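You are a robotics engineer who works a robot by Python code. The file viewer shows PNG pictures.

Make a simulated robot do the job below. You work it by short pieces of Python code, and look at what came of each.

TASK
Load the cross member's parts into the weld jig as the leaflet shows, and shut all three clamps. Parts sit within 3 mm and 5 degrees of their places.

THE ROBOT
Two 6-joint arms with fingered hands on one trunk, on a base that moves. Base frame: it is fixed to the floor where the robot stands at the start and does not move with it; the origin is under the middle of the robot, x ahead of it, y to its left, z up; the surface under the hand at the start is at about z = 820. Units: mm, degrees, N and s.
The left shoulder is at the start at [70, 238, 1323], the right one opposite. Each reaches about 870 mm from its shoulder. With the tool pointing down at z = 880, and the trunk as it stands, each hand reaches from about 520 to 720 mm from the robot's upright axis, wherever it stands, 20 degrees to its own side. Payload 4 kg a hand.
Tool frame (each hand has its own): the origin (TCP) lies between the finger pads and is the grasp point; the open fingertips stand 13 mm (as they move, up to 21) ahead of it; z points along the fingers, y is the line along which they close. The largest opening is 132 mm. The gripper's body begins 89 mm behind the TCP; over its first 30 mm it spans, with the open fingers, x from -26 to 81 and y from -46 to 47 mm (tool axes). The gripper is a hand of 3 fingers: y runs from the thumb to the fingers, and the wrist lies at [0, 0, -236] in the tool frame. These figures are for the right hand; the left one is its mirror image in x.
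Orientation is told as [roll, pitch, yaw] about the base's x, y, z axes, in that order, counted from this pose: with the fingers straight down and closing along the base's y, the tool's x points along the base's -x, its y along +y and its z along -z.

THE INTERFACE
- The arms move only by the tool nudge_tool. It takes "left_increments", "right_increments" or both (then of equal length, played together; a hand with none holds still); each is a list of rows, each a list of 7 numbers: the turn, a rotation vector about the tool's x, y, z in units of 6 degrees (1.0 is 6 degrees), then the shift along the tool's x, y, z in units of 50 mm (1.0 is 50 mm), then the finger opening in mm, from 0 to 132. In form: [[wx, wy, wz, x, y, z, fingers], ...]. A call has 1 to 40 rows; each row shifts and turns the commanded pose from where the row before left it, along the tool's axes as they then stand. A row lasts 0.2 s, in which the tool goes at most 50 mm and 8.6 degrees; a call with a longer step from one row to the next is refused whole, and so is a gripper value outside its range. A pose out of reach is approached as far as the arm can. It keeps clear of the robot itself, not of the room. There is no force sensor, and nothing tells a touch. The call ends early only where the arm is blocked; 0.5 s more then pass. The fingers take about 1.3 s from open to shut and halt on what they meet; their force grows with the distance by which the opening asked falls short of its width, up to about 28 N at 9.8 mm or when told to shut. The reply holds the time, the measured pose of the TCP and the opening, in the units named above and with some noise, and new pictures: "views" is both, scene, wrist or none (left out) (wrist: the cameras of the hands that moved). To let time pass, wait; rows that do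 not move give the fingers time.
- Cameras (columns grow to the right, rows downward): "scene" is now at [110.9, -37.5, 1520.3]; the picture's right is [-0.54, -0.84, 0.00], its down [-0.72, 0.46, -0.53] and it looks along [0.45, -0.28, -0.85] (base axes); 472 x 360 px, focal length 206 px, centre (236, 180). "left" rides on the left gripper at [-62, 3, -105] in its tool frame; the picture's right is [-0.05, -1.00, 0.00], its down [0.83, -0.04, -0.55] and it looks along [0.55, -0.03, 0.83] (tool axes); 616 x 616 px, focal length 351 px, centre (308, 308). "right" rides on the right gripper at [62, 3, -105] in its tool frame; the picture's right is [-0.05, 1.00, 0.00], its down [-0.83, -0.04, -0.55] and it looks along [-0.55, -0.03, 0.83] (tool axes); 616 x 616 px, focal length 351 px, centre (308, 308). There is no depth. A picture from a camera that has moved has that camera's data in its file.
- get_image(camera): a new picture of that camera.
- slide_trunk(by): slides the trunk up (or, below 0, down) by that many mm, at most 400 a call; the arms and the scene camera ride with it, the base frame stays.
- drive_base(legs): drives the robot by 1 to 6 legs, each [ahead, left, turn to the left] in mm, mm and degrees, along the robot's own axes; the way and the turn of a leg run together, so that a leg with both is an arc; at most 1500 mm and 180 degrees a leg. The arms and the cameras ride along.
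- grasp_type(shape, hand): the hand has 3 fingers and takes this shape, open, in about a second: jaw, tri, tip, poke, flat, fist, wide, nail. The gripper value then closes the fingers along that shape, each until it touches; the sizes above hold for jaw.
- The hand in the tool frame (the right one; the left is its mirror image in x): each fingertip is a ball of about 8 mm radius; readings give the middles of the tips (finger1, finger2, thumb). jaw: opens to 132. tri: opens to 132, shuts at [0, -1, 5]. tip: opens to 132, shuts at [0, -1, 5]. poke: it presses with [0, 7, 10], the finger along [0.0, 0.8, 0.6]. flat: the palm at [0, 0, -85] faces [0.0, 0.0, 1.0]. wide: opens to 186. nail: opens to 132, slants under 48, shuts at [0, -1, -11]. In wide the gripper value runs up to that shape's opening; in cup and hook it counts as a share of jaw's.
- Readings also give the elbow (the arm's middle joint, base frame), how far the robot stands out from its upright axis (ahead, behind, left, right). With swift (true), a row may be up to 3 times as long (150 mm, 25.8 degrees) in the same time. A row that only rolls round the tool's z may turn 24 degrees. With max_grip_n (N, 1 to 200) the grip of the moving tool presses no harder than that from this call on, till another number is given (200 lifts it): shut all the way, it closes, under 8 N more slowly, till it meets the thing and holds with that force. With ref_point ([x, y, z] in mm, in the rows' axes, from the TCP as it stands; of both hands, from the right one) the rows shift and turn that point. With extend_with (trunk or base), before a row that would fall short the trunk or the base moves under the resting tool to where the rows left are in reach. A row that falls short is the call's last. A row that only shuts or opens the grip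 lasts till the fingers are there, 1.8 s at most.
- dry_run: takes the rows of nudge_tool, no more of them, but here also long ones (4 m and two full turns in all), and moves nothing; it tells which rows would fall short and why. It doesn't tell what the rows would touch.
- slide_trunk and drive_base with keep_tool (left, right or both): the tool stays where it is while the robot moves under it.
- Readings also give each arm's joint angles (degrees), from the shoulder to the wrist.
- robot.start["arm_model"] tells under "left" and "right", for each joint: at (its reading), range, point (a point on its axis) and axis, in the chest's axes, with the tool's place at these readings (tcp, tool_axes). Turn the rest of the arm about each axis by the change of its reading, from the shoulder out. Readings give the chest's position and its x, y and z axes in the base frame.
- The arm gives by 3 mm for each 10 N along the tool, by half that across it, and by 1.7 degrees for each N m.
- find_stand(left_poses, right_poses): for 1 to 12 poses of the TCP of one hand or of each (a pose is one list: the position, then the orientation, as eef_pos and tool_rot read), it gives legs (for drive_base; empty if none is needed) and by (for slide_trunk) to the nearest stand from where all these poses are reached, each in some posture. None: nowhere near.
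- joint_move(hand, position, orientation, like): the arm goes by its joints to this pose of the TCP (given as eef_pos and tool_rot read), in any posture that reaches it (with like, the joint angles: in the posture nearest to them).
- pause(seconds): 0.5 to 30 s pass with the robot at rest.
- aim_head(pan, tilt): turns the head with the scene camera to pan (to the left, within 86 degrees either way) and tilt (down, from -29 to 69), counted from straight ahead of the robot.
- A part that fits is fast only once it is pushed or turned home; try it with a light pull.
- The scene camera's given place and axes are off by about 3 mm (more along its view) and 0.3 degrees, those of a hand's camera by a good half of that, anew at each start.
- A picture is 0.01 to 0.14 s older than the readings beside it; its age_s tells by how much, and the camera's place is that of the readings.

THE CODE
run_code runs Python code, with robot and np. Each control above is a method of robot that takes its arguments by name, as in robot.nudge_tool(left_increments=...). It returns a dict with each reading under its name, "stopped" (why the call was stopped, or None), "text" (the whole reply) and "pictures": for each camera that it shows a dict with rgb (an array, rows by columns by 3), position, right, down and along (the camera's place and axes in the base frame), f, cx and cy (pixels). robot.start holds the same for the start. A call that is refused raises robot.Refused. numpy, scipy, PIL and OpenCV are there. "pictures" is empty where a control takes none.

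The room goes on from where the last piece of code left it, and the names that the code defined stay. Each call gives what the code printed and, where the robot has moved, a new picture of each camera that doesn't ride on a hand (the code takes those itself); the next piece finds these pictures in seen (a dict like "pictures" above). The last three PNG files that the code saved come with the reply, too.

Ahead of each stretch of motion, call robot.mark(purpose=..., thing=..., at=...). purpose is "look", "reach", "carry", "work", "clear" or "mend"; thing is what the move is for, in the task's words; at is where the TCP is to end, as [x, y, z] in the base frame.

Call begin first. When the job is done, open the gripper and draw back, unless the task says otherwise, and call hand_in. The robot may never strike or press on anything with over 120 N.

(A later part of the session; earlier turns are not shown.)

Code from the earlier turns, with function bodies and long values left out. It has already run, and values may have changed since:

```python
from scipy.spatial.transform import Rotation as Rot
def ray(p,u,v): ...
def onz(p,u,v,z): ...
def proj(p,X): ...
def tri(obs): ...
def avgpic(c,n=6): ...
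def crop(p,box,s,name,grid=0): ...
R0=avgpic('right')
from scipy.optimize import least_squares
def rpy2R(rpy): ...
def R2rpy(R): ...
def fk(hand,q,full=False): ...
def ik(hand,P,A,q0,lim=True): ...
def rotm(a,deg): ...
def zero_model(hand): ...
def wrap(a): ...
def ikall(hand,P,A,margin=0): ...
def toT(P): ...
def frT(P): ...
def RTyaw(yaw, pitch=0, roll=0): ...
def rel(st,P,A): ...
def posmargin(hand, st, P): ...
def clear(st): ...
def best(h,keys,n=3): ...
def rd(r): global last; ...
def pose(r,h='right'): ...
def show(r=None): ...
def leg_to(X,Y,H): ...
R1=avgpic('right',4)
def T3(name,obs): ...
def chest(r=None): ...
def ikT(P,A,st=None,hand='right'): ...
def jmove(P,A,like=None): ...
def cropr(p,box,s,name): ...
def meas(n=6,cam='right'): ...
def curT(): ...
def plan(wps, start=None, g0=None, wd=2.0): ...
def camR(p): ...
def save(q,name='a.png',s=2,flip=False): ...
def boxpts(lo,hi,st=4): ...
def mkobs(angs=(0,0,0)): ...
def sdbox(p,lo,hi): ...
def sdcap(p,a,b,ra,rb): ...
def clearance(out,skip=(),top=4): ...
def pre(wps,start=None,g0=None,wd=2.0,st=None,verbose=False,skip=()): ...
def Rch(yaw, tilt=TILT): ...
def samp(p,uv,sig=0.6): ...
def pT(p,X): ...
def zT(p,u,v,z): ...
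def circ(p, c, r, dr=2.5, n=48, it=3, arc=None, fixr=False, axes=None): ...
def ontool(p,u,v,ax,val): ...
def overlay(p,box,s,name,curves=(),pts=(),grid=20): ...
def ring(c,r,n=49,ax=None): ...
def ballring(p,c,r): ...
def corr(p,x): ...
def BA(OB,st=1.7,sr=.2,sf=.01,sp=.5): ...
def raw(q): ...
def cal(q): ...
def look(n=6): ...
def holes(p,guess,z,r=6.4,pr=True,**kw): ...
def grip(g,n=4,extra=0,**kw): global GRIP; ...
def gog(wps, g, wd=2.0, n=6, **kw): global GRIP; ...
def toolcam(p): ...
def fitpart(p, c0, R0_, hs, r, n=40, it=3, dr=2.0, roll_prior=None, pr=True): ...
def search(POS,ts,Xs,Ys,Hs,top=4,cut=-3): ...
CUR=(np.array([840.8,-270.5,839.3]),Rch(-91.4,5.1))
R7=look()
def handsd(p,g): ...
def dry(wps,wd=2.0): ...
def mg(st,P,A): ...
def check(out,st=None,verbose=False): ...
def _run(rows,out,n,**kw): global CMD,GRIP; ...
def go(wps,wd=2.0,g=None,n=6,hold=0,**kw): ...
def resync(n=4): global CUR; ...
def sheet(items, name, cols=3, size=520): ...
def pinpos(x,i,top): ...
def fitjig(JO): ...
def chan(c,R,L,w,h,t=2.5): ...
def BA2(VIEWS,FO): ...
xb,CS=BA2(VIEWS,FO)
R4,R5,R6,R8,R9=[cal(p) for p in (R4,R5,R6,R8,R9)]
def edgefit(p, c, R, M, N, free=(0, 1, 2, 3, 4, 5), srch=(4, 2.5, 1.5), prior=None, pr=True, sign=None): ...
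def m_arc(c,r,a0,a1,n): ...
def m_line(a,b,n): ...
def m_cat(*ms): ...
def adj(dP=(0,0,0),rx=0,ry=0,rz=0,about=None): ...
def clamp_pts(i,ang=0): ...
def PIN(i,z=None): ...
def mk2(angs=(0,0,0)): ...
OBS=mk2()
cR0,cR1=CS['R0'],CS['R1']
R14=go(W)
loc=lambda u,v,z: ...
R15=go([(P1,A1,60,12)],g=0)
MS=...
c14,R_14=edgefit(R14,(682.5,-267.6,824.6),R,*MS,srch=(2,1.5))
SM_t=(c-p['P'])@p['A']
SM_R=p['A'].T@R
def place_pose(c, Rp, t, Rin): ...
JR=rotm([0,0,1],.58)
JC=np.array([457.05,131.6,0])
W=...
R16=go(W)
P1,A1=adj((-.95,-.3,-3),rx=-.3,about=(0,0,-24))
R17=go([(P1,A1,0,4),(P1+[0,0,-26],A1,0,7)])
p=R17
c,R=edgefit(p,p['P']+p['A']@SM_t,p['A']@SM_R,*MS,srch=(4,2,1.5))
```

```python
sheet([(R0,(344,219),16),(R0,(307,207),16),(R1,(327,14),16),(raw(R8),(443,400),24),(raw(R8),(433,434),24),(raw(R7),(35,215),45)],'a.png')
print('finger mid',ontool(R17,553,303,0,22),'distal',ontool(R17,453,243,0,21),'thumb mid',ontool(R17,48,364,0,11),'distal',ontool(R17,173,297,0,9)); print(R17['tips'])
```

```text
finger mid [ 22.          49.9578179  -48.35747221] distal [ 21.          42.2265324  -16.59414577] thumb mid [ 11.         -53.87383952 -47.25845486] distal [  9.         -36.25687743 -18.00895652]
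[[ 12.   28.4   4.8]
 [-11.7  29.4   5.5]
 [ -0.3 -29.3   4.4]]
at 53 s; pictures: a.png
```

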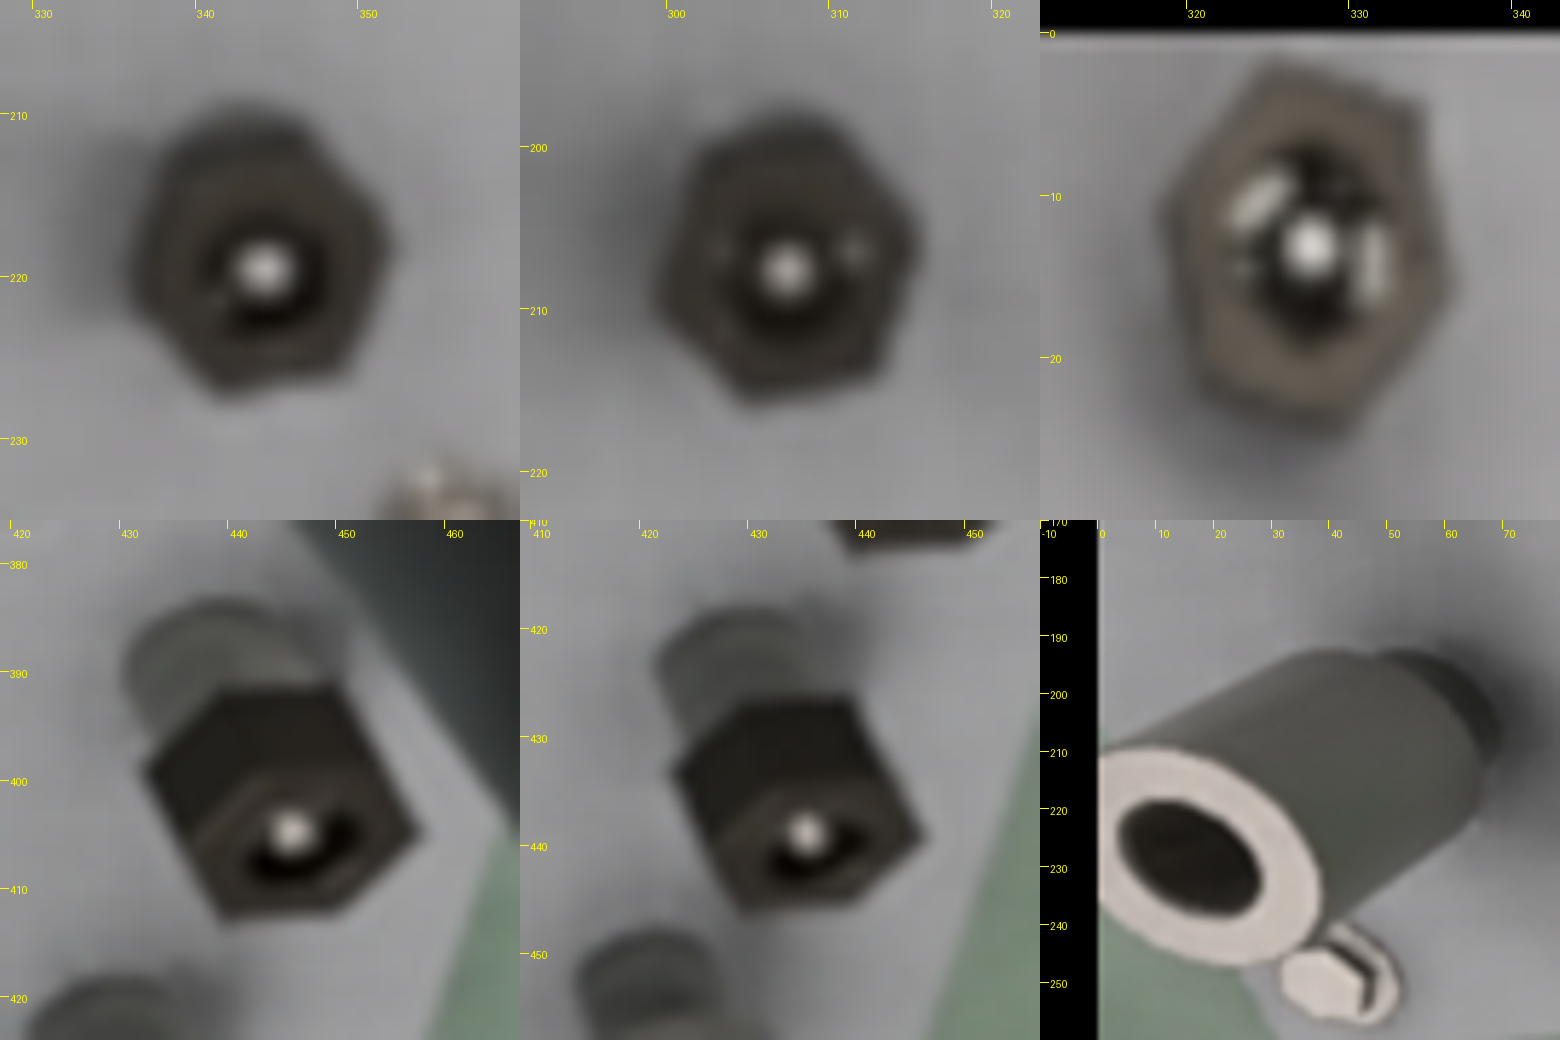

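```python
K=np.array([zT(cR1,u,v,850.5) for u,v in [(325.5,1.5),(334.5,4.2),(336.7,15.5),(329.7,25),(321,22),(318.3,11)]]); k0=K.mean(0); print(k0,np.linalg.norm(K-k0,axis=1).round(1),np.degrees(np.arctan2((K-k0)[:,1],(K-k0)[:,0])).round())
c8=CS['R8']
for z in (850,851,852): print([zT(c8,u,v,z).round(1).tolist() for u,v in [(457.7,404.7),(449.8,412),(439.7,413),(436,406)]])
for z in (838,840,842): print([zT(c8,u,v,z).round(1).tolist() for u,v in [(450,391),(439.5,391.5),(432,399)]])
HELD=None
An=RTyaw(0.6)
W=[(CUR[0]+[0,0,28],None,56,18),((408,75,962),RTyaw(-75),50),((412,-75,955),RTyaw(-30),40),((500,-150,925),RTyaw(-5),36),((540.3,-152.4,880),An,36)]
o=pre(W,g0=56,verbose=True)
```

```text
[ 540.22433137 -152.32275756  850.5       ] [10.8 11.2 10.9 11.1 11.  11.1] [-120. -179.  124.   60.    1.  -56.]
[[551.5, -153.7, 850.0], [546.2, -163.1, 850.0], [536.4, -163.5, 850.0], [530.7, -153.3, 850.0]]
[[550.8, -152.5, 851.0], [545.4, -161.9, 851.0], [535.7, -162.2, 851.0], [530.0, -152.1, 851.0]]
[[550.0, -151.3, 852.0], [544.7, -160.6, 852.0], [535.0, -161.0, 852.0], [529.4, -150.9, 852.0]]
[[548.2, -148.0, 838.0], [537.8, -147.7, 838.0], [532.5, -157.4, 838.0]]
[[546.8, -145.8, 840.0], [536.5, -145.5, 840.0], [531.2, -155.0, 840.0]]
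[[545.3, -143.6, 842.0], [535.2, -143.3, 842.0], [530.0, -152.7, 842.0]]
[456. 132. 927.] [  3.  -0. -89.] [ 16.   2.   0.  79.  -1. -94.  55.] 20
[455. 131. 939.] [  3.  -0. -89.] [ 16.   2.   0.  82.  -1. -96.  54.] 19
[443. 117. 952.] [  2.  -0. -86.] [  13.    2.    0.   88.    0. -100.   51.] 15
[423.  90. 958.] [  1.  -0. -79.] [   8.    3.    0.   96.    2. -103.   45.] 12
[410.  62. 961.] [  0.  -0. -71.] [   3.    4.    0.  102.    5. -105.   38.] 10
[409.  36. 960.] [  0.   0. -63.] [  -1.    8.    0.  106.    8. -105.   32.] 10
[410.  10. 959.] [  0.   0. -55.] [  -5.   12.    0.  110.   12. -104.   26.] 11
[410. -16. 958.] [  0.   0. -48.] [  -9.   17.    0.  113.   17. -102.   20.] 13
[411. -42. 957.] [  0.   0. -40.] [-14.  22.   0. 115.  22. -99.  16.] 16
[416. -67. 954.] [  0.   0. -32.] [-18.  29.   0. 117.  27. -95.  11.] 20
[433. -92. 948.] [  0.   0. -24.] [-22.  37.   0. 116.  34. -89.   6.] 26
[ 459. -115.  939.] [  0.   0. -17.] [-24.  44.   0. 112.  40. -82.  -2.] 32
[ 487. -137.  928.] [ 0.  0. -9.] [-26.  50.   0. 107.  45. -76. -12.] 37
[ 514. -149.  908.] [ 0.  0. -3.] [-23.  49.   0.  99.  46. -73. -23.] 42
[ 533. -152.  888.] [ 0.  0. -0.] [-19.  46.   0.  92.  45. -72. -32.] 43
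[ 540. -152.  880.] [0. 0. 1.] [-18.  45.   0.  89.  45. -71. -35.] 44
rows 16 min margin 10 at row 4 q=[3.0, 4.0, 0.0, 102.0, 5.0, -105.0, 38.0] [(('pins', 'fing'), (12.0, 4)), (('clampM', 'palm'), (12.9, 0)), (('clampM', 'fing'), (13.4, 1)), (('postM', 'fing'), (13.7, 0))]
at 53 s; pictures: none, as the robot has not moved
```

```python
robot.mark(purpose='clear',thing='short channel',at=frT(CUR[0]+[0,0,28]).tolist())
R18=_run([[0,0,0,0,0,0,56]],None,4)
p=R18; c,R=edgefit(p,p['P']+p['A']@SM_t,p['A']@SM_R,*MS,srch=(4,2,1.5)); print(((c-p['P'])@p['A']).round(2)); SMC=(c,R)
robot.mark(purpose='reach',thing='first nut',at=frT([540.3,-152.4,852]).tolist())
W=[(CUR[0]+[0,0,28],None,56,18),((408,75,962),RTyaw(-75),50),((412,-75,955),RTyaw(-30),40),((500,-150,920),RTyaw(-5),36),((540.3,-152.4,875),An,36)]
R19=go(W); save(R19); print(R19['tips'])
```

```text
t 53.7 stopped None | T pos [455.4 132.3 923.1] rpyT [  2.7  -0.3 -89.2] w 55.7 q [15.9, 1.6, 0.0, 79.2, -0.9, -93.7, 54.9] | base [ -43. -148.] 55.9 chest z 1462.3
fit [456.47 131.81 897.29] [ 0.1  -0.56  0.59] n 132 / 134 med px 0.35
[-0.47 -0.31 25.34]
rows 16 min margin 10 at row 4 q=[3.0, 5.0, 0.0, 102.0, 5.0, -105.0, 38.0] [(('pins', 'fing'), (12.0, 4)), (('clampM', 'palm'), (13.2, 0)), (('clampM', 'fing'), (13.6, 1))]
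t 57.4 stopped None | T pos [ 539.3 -153.2  875.2] rpyT [0.  0.1 0.2] w 37.0 q [-17.8, 44.2, 0.0, 88.6, 44.6, -71.1, -35.2] | base [ -43. -148.] 55.9 chest z 1462.2
  cam-derived [ 540.8 -153.7  875.1] [-0.06  0.09  0.22] err [ 0.5 -1.3  0.1] reading err [-1.  -0.8  0.2] [-0.06  0.09 -0.38]
[[ 11.6  25.3   5.5]
 [-12.2  25.7   5.2]
 [ -0.7 -26.8   4.6]]
at 57 s; pictures: scene, a.png
```

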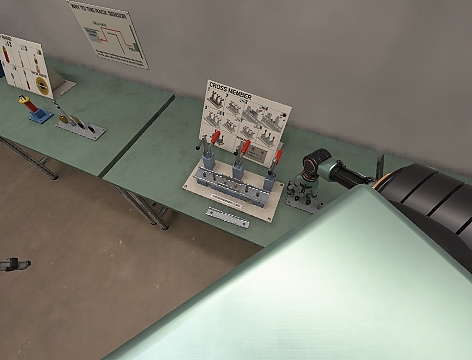

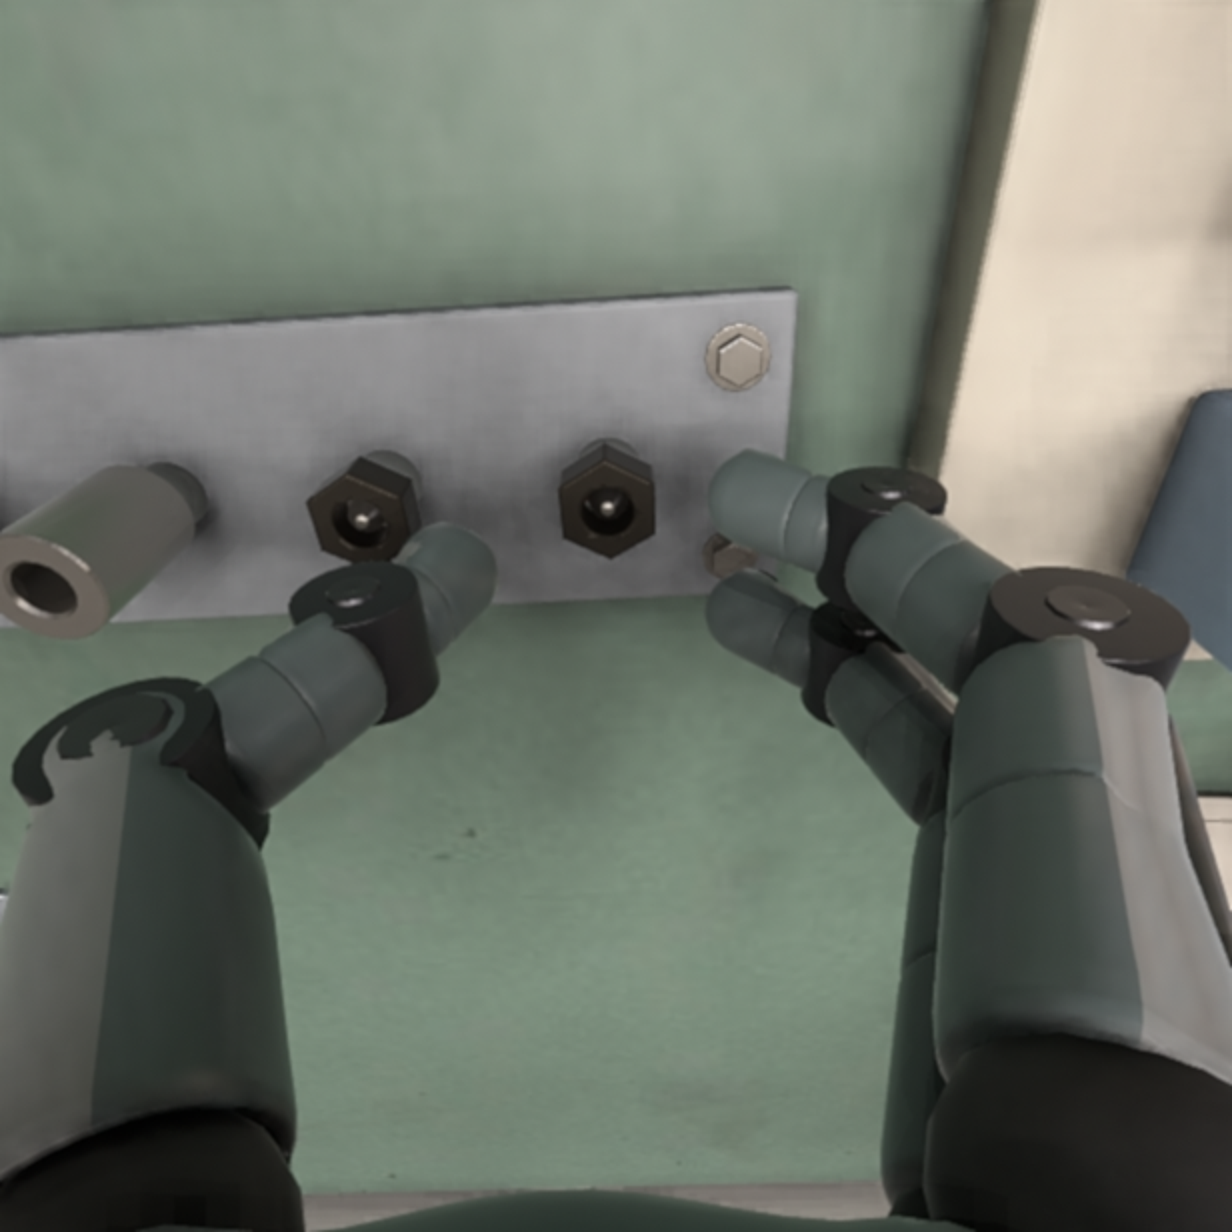

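```python
p=R19
def hexpts(af,z,rot=0): 
    a=np.radians(np.arange(0,361,60)+rot); r=af/np.sqrt(3); return np.c_[r*np.cos(a),r*np.sin(a),0*a+z]
for z in (849,850.5,852): print(z,zT(p,304,253.8,z).round(1),zT(p,181.5,260,z).round(1),circ(p,zT(p,304,255,z),5.3,dr=1.5))
cv=[np.array(c)+hexpts(19,z) for c in [(540.3,-152.4,0),(540.4,-202.7,0)] for z in (851,839)]
sheet([(p,(304,250),36),(p,(182,254),36),(p,(45,275),55),(p,(304,250),36,cv),(p,(182,254),36,cv),(p,(45,275),55,[ring((540.6,-252.8,872.5),10.5),ring((540.6,-252.8,872.5),5.5),ring((540.6,-252.8,836),10.5)])],'a.png')
```

```text
849 [ 540.7 -152.8  849. ] [ 541.1 -202.9  849. ] (array([ 541.54596008, -152.85503495,  849.        ]), np.float64(5.464470701066044), np.float64(0.08220937690489905))
850.5 [ 540.  -152.8  850.5] [ 540.4 -202.3  850.5] (array([ 540.85119031, -152.80424883,  850.5       ]), np.float64(5.39367545616208), np.float64(0.08885970012446265))
852 [ 539.3 -152.7  852. ] [ 539.7 -201.7  852. ] (array([ 540.1385202 , -152.76207352,  852.        ]), np.float64(5.337341942893533), np.float64(0.0865061358702004))
at 57 s; pictures: a.png
```

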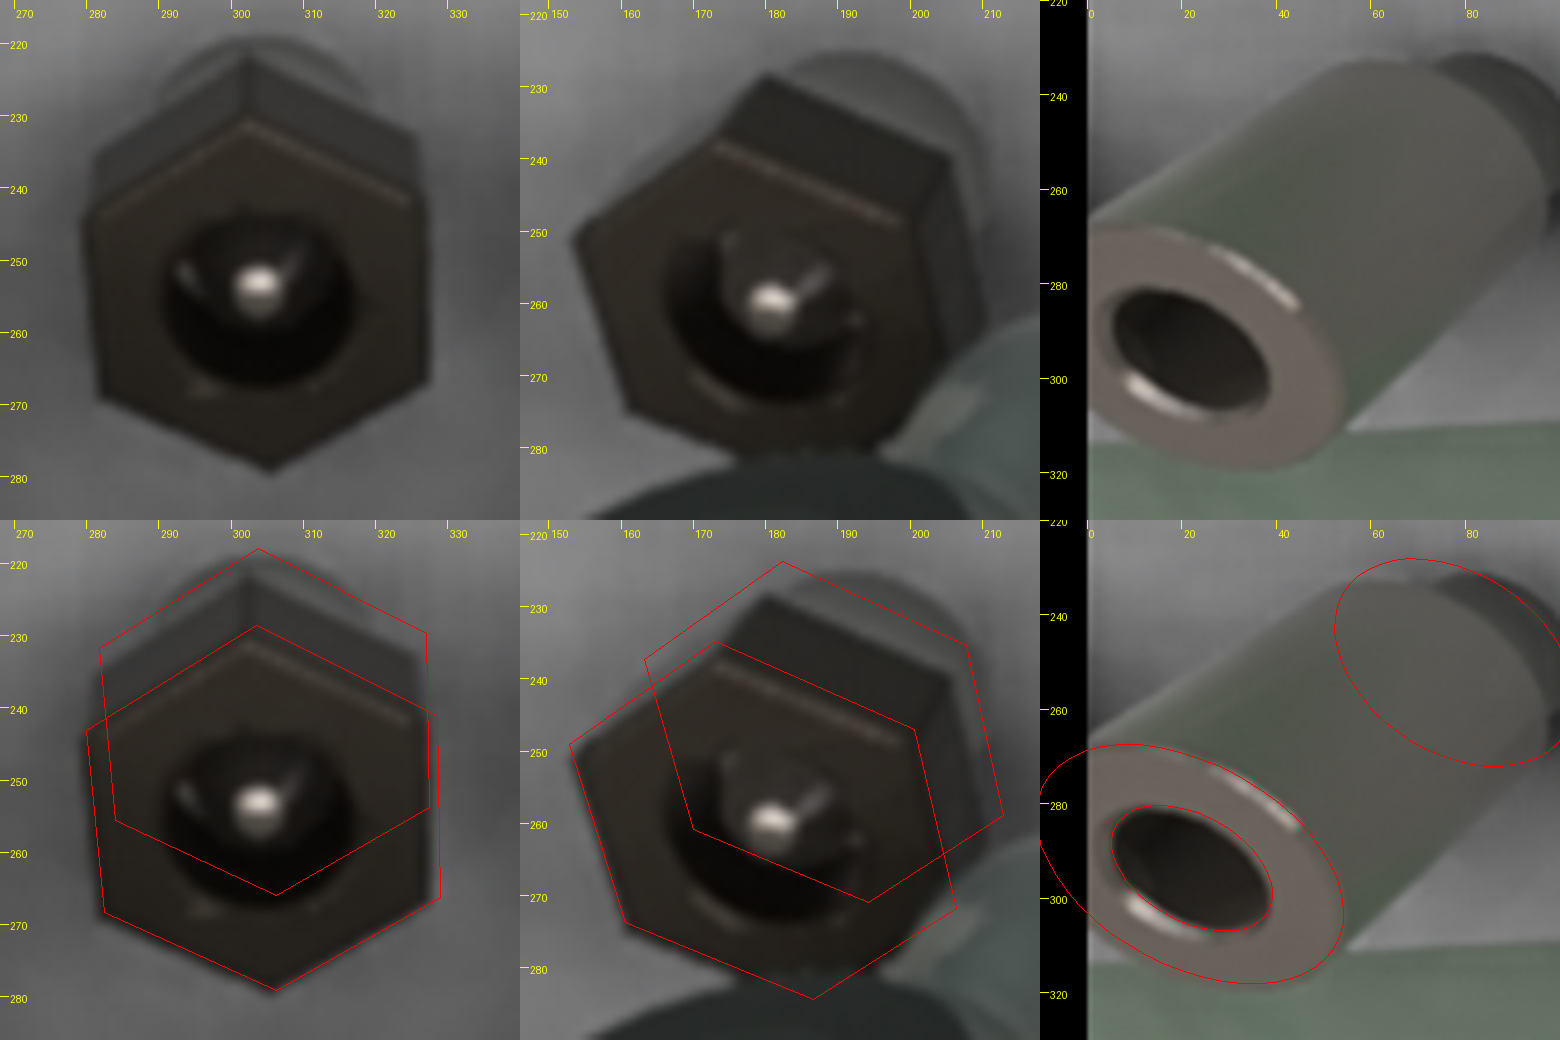

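```python
def m_hex(af,z,sides=range(6),n=6,rot=0):
    H=hexpts(af,z,rot); return m_cat(*[m_line(H[i]*.85+H[i+1]*.15,H[i]*.15+H[i+1]*.85,n) for i in sides])
MN=m_cat(m_hex(19,0,[0,1,4,5]),m_hex(19,-10,[2,3]),m_arc((0,0,0),5.4,0,345,24))
c,R=edgefit(R19,(540.85,-152.8,850.5),np.eye(3),*MN,srch=(2,1.5),free=(0,1,2,5))
c2,R2_=edgefit(R19,(541.2,-202.6,850.5),np.eye(3),*m_cat(m_hex(19,0,[0,4,5,3]),m_hex(19,-10,[1,2]),m_arc((0,0,0),5.4,0,345,24)),srch=(2,1.5),free=(0,1,2,5))
R20=go([(CUR[0]+[0.05,0,-23.1],None,32,10)],g=0,max_grip_n=10); print(R20['tips'])
p=R20; sheet([(p,(304,285),110)],'a.png',cols=1,size=1100)
```

```text
fit [ 541.62 -152.9   849.21] [0.   0.   0.48] n 60 / 60 med px 0.24
fit [ 542.11 -204.1   848.65] [0.   0.   1.07] n 52 / 60 med px 0.26
rows 5 min margin 44 at row 0 q=[-17.0, 43.0, 0.0, 88.0, 44.0, -71.0, -36.0] [(('postR', 'fing'), (63.5, 0)), (('postR', 'palm'), (72.2, 4)), (('clampR', 'wrist'), (74.9, 4))]
t 60.4 stopped None | T pos [ 539.8 -154.4  853.3] rpyT [-0.1  0.   0.1] w 13.0 q [-15.5, 40.5, 0.0, 83.9, 41.7, -69.9, -38.3] | base [ -43. -148.] 55.9 chest z 1462.2
  cam-derived [ 539.7 -153.4  853.9] [-0.03  0.01  0.27] err [-0.5 -0.5  2. ] reading err [-0.5 -1.5  1.3] [-0.01 -0.05 -0.07]
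[[ 12.4  13.9   4.5]
 [-12.9  10.9   5. ]
 [ -0.3 -13.8   3.1]]
at 60 s; pictures: scene, a.png
```

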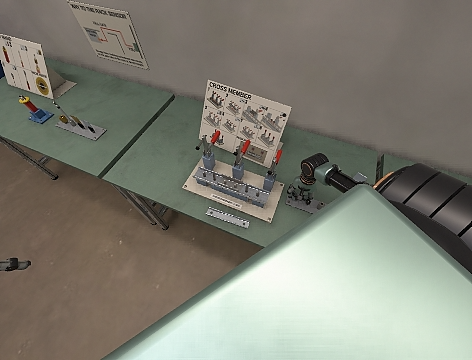

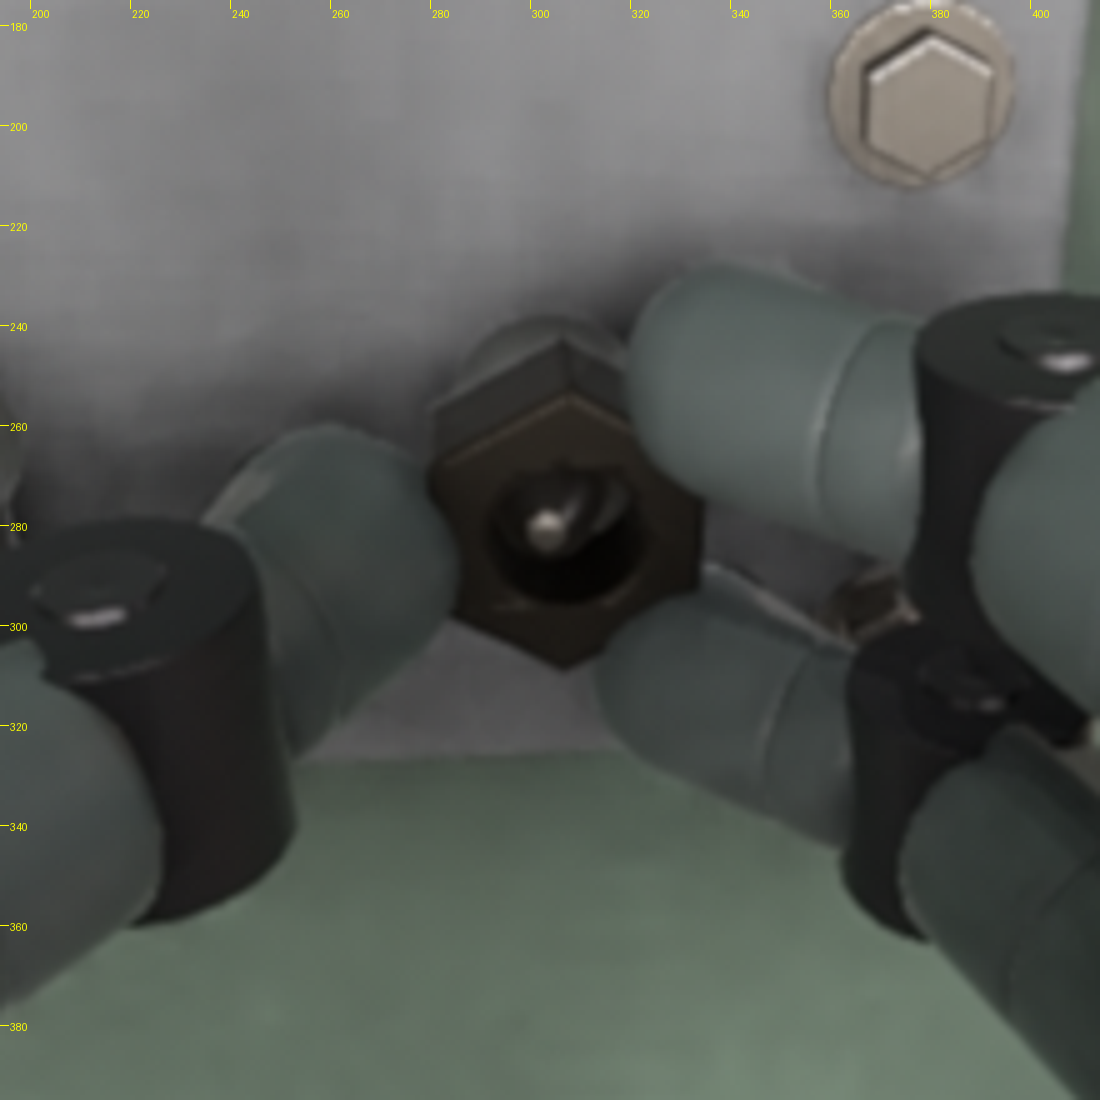

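```python
p=R20
def pnp(p,M,uv,c,R,free=(0,1,2,3,4,5),prior=None):
    M=np.array(M,float);uv=np.array(uv,float);free=list(free);c=np.array(c,float)
    def ps(x):
        d=np.zeros(6);d[free]=x;return c+d[:3],R@Rot.from_rotvec(np.radians(d[3:])).as_matrix()
    s=least_squares(lambda x:np.r_[(pT(p,ps(x)[0]+M@ps(x)[1].T)-uv).ravel(),x/prior if prior is not None else []],np.zeros(len(free))); cc,RR=ps(s.x)
    print('pnp',cc.round(2),Rot.from_matrix(RR).as_euler('xyz',degrees=True).round(1),'res',abs(s.fun).max().round(2)); return cc,RR
H0=hexpts(19,0);H1=hexpts(19,-10)
c,R=pnp(p,[H0[3],H1[3],H0[0],H1[4],H0[1]],[(308.2,253.7),(306.6,242.3),(306.6,308.8),(280.3,257),(334.3,292)],(540.5,-152,850),np.eye(3),free=(0,1,2,5))
MN2=m_cat(m_hex(19,0,[3],8),m_hex(19,-10,[3],8),m_line(H0[0],H0[0]*.4+H0[5]*.6,6),m_line(H0[0],H0[0]*.7+H0[1]*.3,4),m_line(H0[1]*.9+H0[2]*.1,H0[1]*.4+H0[2]*.6,6),m_line(H1[3],H1[3]*.6+H1[2]*.4,4),m_line(H0[3],H0[3]*.6+H0[2]*.4,4),m_arc((0,0,0),5.4,0,345,24))
c,R=edgefit(p,c,R,*MN2,srch=(2,1.5),free=(0,1,2,5)); print('in tool',((c-p['P'])@p['A']).round(2))
tp=p['P']+p['tips']@p['A'].T
print('screw',zT(R19,370.5,181,830.7),zT(R20,380,196.5,830.7))
sheet([(p,(304,285),70,[ballring(p,t,8) for t in tp]+[(c+H@R.T,(0,255,255)) for H in (H0,H1)])],'a.png',cols=1,size=1100)
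```

```text
pnp [ 540.72 -151.2   849.05] [ 0.   0.  -1.3] res 2.48
fit [ 540.12 -151.29  851.04] [ 0.   0.  -1.2] n 57 / 64 med px 0.34
in tool [-0.44  2.07  2.91]
screw [ 517.97430892 -124.43640317  830.7       ] [ 517.08804608 -123.83428737  830.7       ]
at 60 s; pictures: a.png
```

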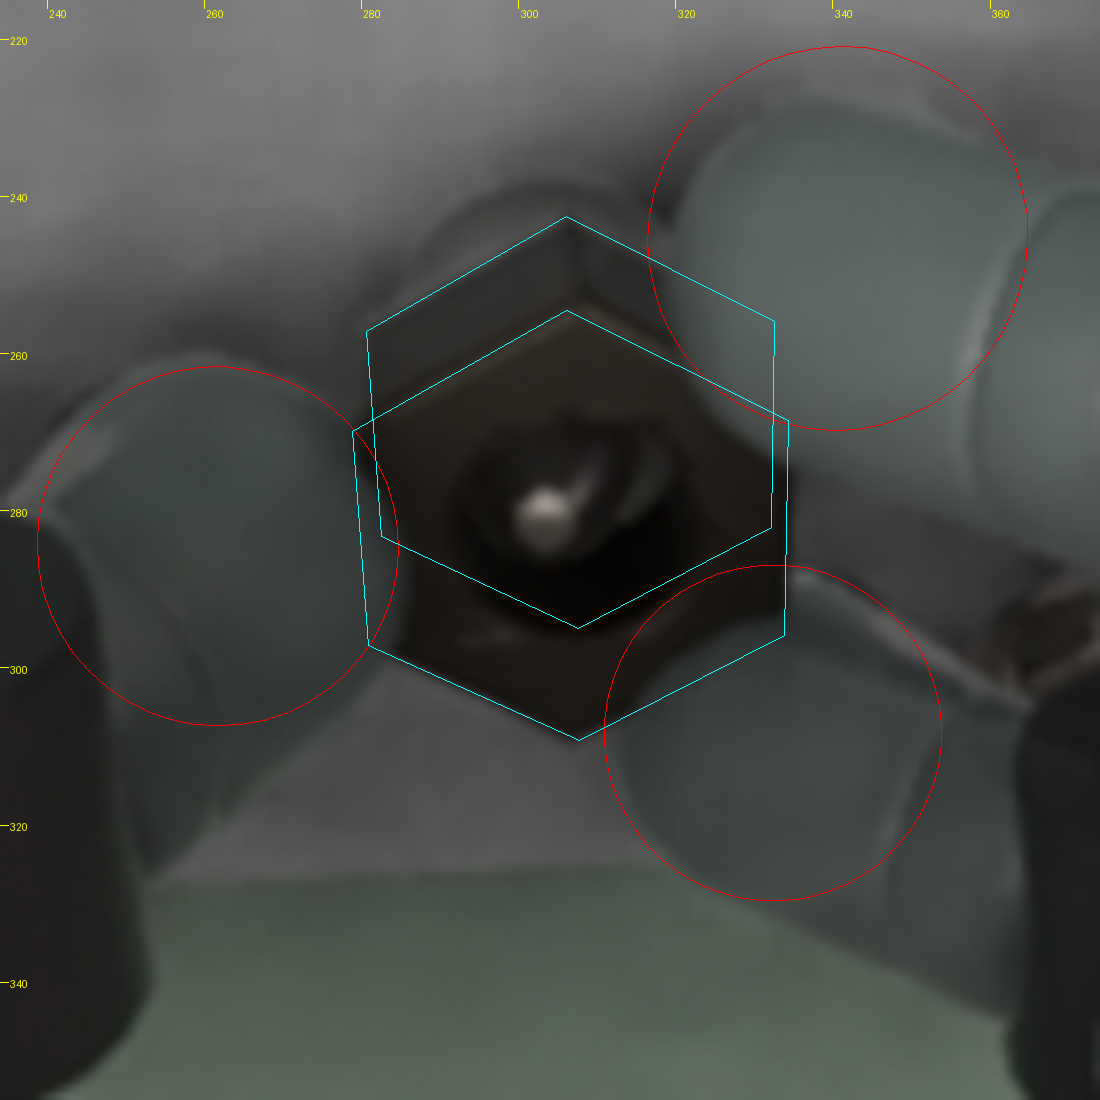

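```python
robot.mark(purpose='mend',thing='first nut',at=frT(CUR[0]+[0,0,-4]).tolist())
rows,out=plan([(CUR[0]+[0.2,0,-4],None,24,4)],g0=24,wd=1)
R21=_run([[0,0,0,0,0,0,24]]+rows+[[0,0,0,0,0,0,24],[0,0,0,0,0,0,0]],out,6); p=R21; print(p['tips'])
c,R=edgefit(p,p['P']+p['A']@[-.4,2,-.8],R,*MN2,srch=(5,2,1.5),free=(0,1,2,5)); print('in tool',((c-p['P'])@p['A']).round(2))
tp=p['P']+p['tips']@p['A'].T
sheet([(p,(304,285),70,[ballring(p,t,8) for t in tp]+[(c+H@R.T,(0,255,255)) for H in (H0,H1)])],'a.png',cols=1,size=1100)
```

```text
t 63.8 stopped None | T pos [ 541.5 -152.2  848.4] rpyT [-0.1  0.   0.1] w 11.6 q [-15.0, 39.8, 0.0, 82.9, 41.2, -69.6, -38.9] | base [ -43. -148.] 55.9 chest z 1462.2
  cam-derived [ 540.5 -154.6  848.3] [-0.11 -0.11  0.17] err [ 0.3 -1.3 -0.4] reading err [ 1.3  1.1 -0.3] [-0.06 -0.14 -0.07]
[[ 12.4  13.9   4.5]
 [-12.9  10.9   5. ]
 [ -0.1 -15.4   3.4]]
fit [ 540.69 -153.24  849.02] [ 0.    0.   -6.56] n 60 / 64 med px 0.34
in tool [-0.2   1.35 -0.72]
at 64 s; pictures: scene, a.png
```

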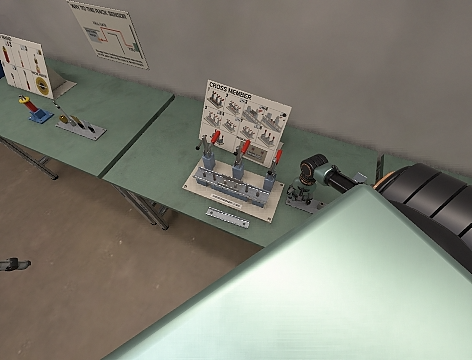

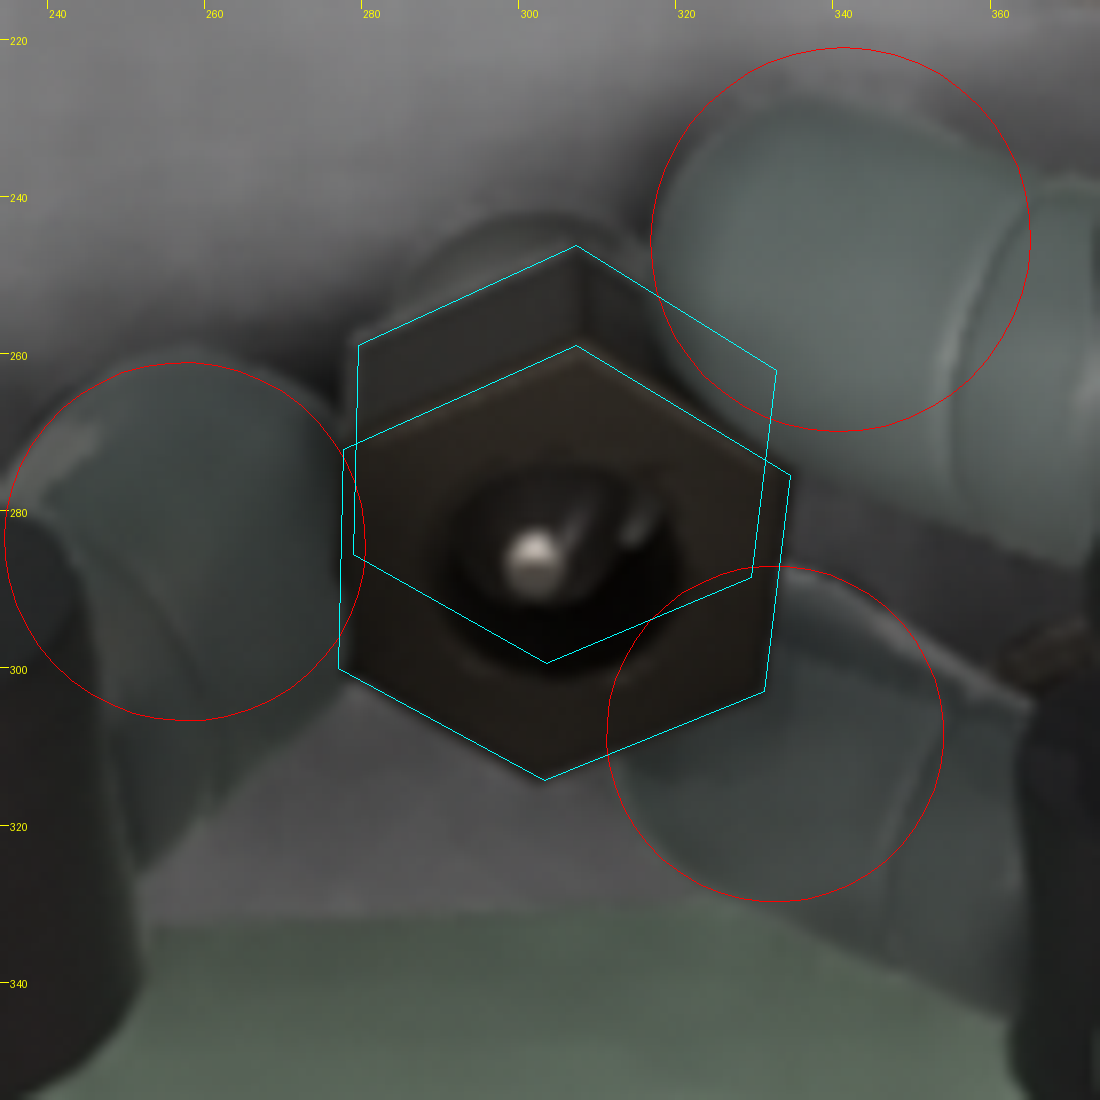

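```python
N_t=(c-p['P'])@p['A']; N_R=p['A'].T@R; HELD=(N_t,N_R,((-11,-11,-10),(11,11,0)),13)
OBS['small']=np.vstack([boxpts((457+s*22.4-1.4,83.6,898),(457+s*22.4+1.4,179.6,924),3) for s in (-1,1)])
An=RTyaw(.6)
tgt=PIN(3,943)-An@N_t; print(tgt)
robot.mark(purpose='carry',thing='first nut',at=frT(tgt-[0,0,26]).tolist())
W=[(CUR[0]+[0,0,18],None,0,8),(CUR[0]+[0,0,40],An,0,25),((480,-135,925),An,0),((422,-70,952),An,0),((420,120,953),An,0),(tgt+[-8,-3,6],An,0,25),(tgt,An,0,10)]
R22=go(W); p=R22; print(p['tips']); save(p)
```

```text
[456.62333429 154.24929929 942.28084208]
rows 17 min margin 12 at row 10 q=[-0.0, 10.0, 0.0, 104.0, 10.0, -103.0, -32.0] [(('small', 'fing'), (7.8, 16)), (('small', 'part'), (12.5, 15)), (('pins', 'part'), (13.3, 16))]
t 68.1 stopped None | T pos [453.9 154.  943.1] rpyT [-0.2  0.   0.7] w 10.9 q [20.2, 1.1, 0.0, 76.6, 1.0, -96.7, -34.9] | base [ -43. -148.] 55.9 chest z 1462.8
  cam-derived [455.6 153.4 942.8] [-0.05 -0.01  0.75] err [-1.  -0.9  0.5] reading err [-2.7 -0.2  0.8] [-0.05 -0.01  0.15]
[[ 12.3  13.1   4.9]
 [-12.9  10.9   5. ]
 [ -0.2 -14.2   3.3]]
at 68 s; pictures: scene, a.png
```

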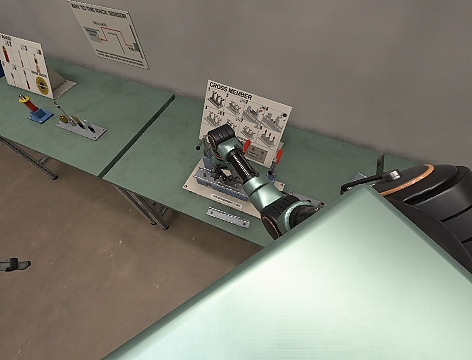

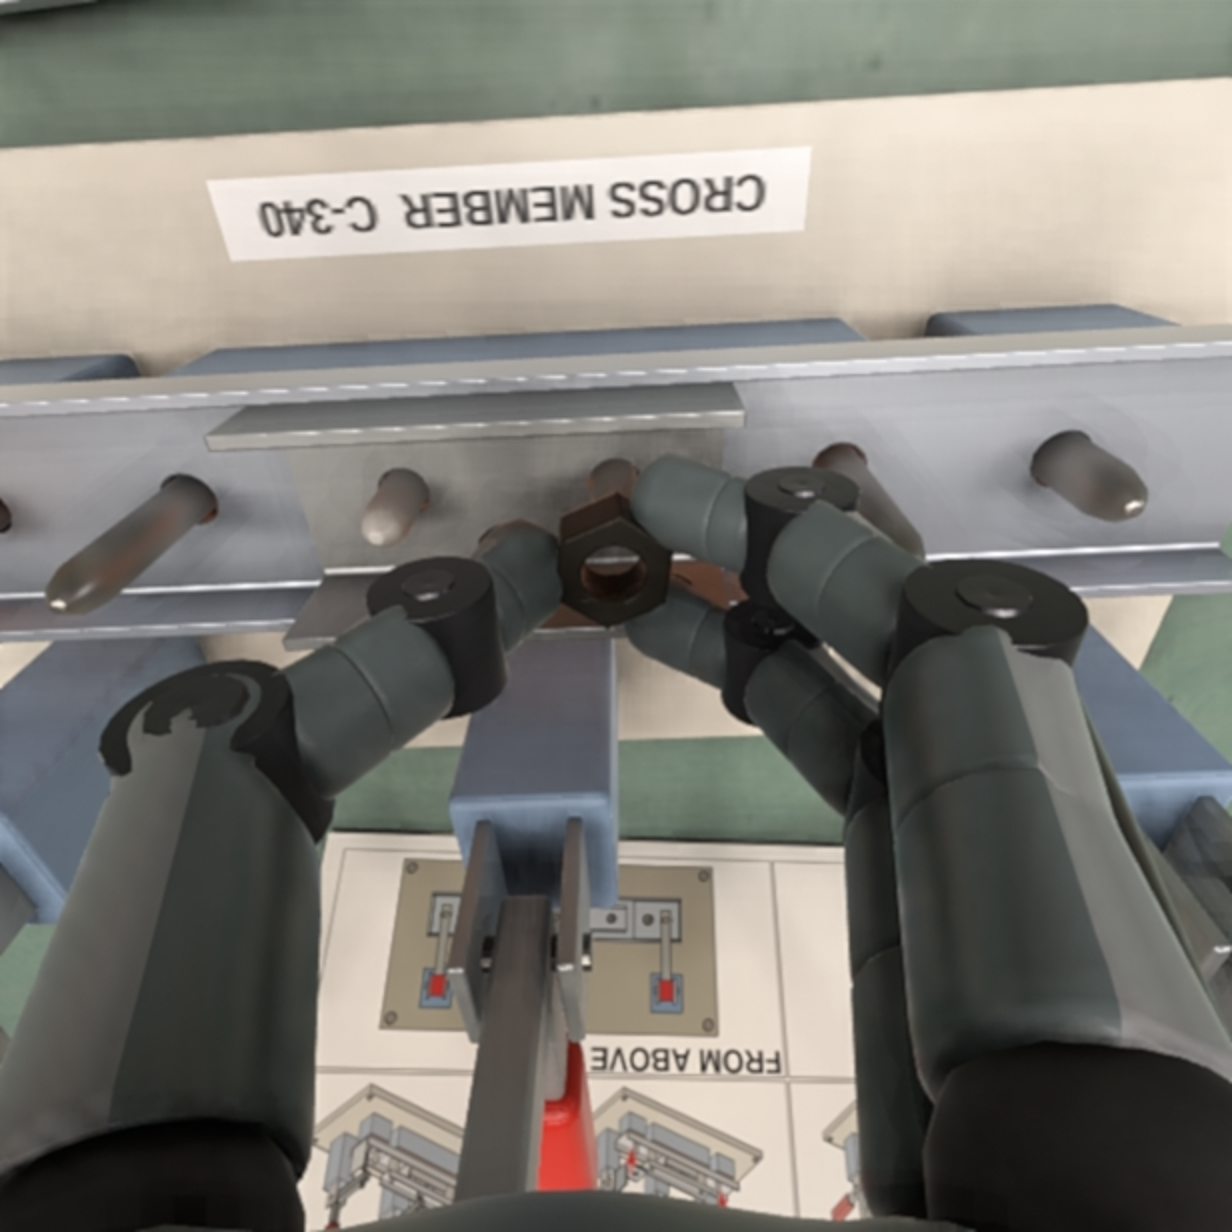

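```python
p=R22
c,R=edgefit(p,p['P']+p['A']@N_t,p['A']@N_R,*MN2,srch=(4,2,1.5),prior=np.array([3,3,3,4,4,10])); print('in tool',((c-p['P'])@p['A']).round(2))
cv=[(ring(PIN(i),1.7),(0,255,255)) for i in range(6)]+[(ring(PIN(i)-[0,0,9],4.8),(0,255,0)) for i in range(6)]+[(c+H@R.T,(255,0,0)) for H in (H0,H1)]+[ring(c-R[:,2]*h,5.4,ax=(R[:,0],R[:,1])) for h in (0,10)]
sheet([(p,(40,295),24,cv),(p,(194,258),24,cv),(p,(560,245),24,cv),(p,(307,275),48,cv),(p,(307,275),48),(p,(300,470),70)],'a.png')
```

```text
fit [455.74 155.29 943.51] [-2.   -1.85 -7.97] n 60 / 64 med px 0.19
in tool [-0.12  1.9  -0.71]
at 68 s; pictures: a.png
```

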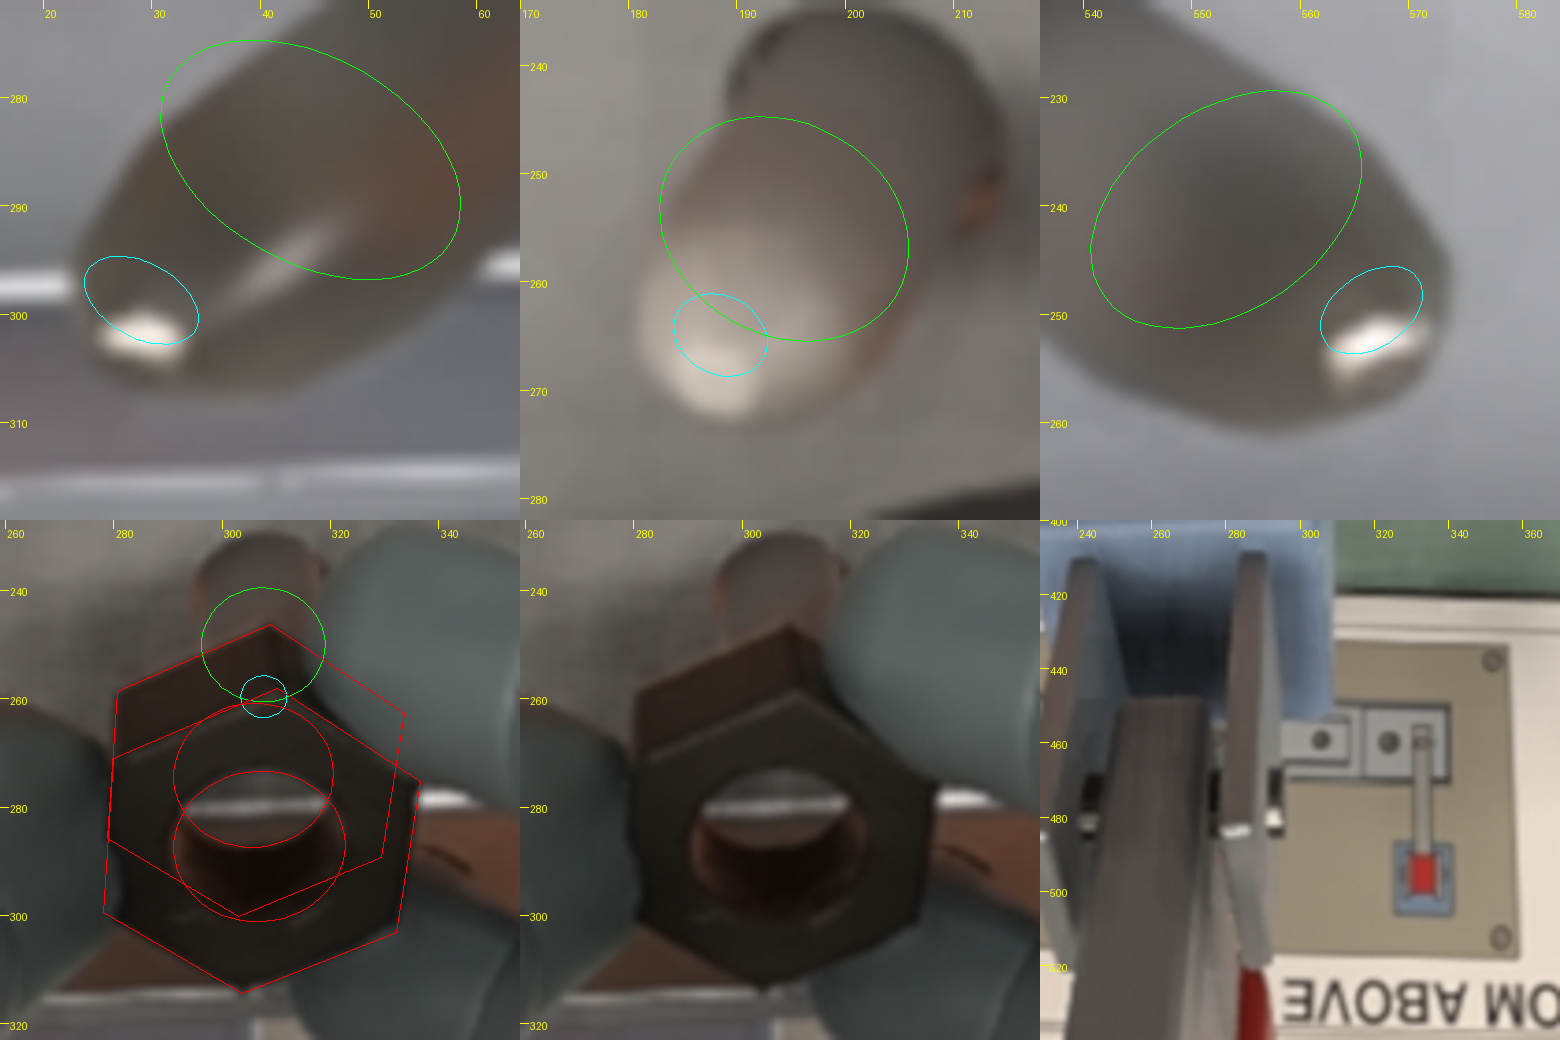

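```python
PM=np.array([PIN(i)-[457.05,131.6,0] for i in range(6)])
cj,Rj=pnp(p,PM[[1,2,5]],[(29,302.7),(188.3,268.8),(567,253.7)],(457.05,131.6,0),np.eye(3),free=(0,1,2,5))
MSr=m_cat(m_line((-23.8,-46,26.5),(-23.8,46,26.5),24),m_line((-21,-46,26.5),(-21,46,26.5),24),m_line((-23.6,-48,26.5),(-21.2,-48,26.5),3),m_line((-23.6,48,26.5),(-21.2,48,26.5),3),m_line((-14,-48,0),(17,-48,0),8),m_line((23.8,-46,26.5),(23.8,-34,26.5),5))
cs,Rs=edgefit(p,(458.5,131.6,897.5),JR,*MSr,srch=(4,2,1.5),free=(0,1,2,5))
pin=cj+Rj@PM[3]; print('pin',pin,'nut mid',c-R[:,2]*7,'delta',pin-(c-R[:,2]*7),'TCP',p['P'])
```

```text
pnp [458.23 131.61   0.95] [ 0.  0. -0.] res 0.23
fit [458.38 131.31 898.18] [0.  0.  0.6] n 61 / 67 med px 0.23
pin [458.00346691 155.60995217 920.64911676] nut mid [455.92557961 155.01657162 936.51827632] delta [  2.0778873    0.59338055 -15.86915956] TCP [455.63857507 153.38686522 942.79789907]
at 68 s; pictures: none, as the robot has not moved
```

```python
R23=go([(CUR[0]+[2.25,.5,-4],None,0,4),(CUR[0]+[2.25,.5,-25.3],None,0,6)]); p=R23
c,R=edgefit(p,p['P']+p['A']@[-.1,1.9,-.7],R,*MN2,srch=(4,2,1.5),prior=np.array([3,3,3,4,4,10])); print('in tool',((c-p['P'])@p['A']).round(2))
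sheet([(p,(304,285),130)],'a.png',cols=1,size=1100)
```

```text
rows 7 min margin 19 at row 0 q=[21.0, 1.0, 0.0, 75.0, 1.0, -96.0, -35.0] [(('pins', 'part'), (-3.8, 4)), (('small', 'fing'), (-0.8, 6)), (('pins', 'fing'), (3.6, 6))]
t 70.6 stopped None | T pos [456.7 154.3 916.6] rpyT [-0.2  0.   0.7] w 10.9 q [20.8, 1.2, 0.0, 71.1, 1.1, -91.9, -35.0] | base [ -43. -148.] 55.9 chest z 1462.6
  cam-derived [457.3 154.6 916.5] [ 0.01 -0.07  0.7 ] err [-0.7  0.1 -0.8] reading err [-1.3 -0.2 -0.7] [ 0.1  -0.07  0.02]
fit [457.48 156.37 917.39] [-2.06 -2.47 -7.11] n 60 / 64 med px 0.2
in tool [-0.19  1.76 -0.92]
at 71 s; pictures: scene, a.png
```

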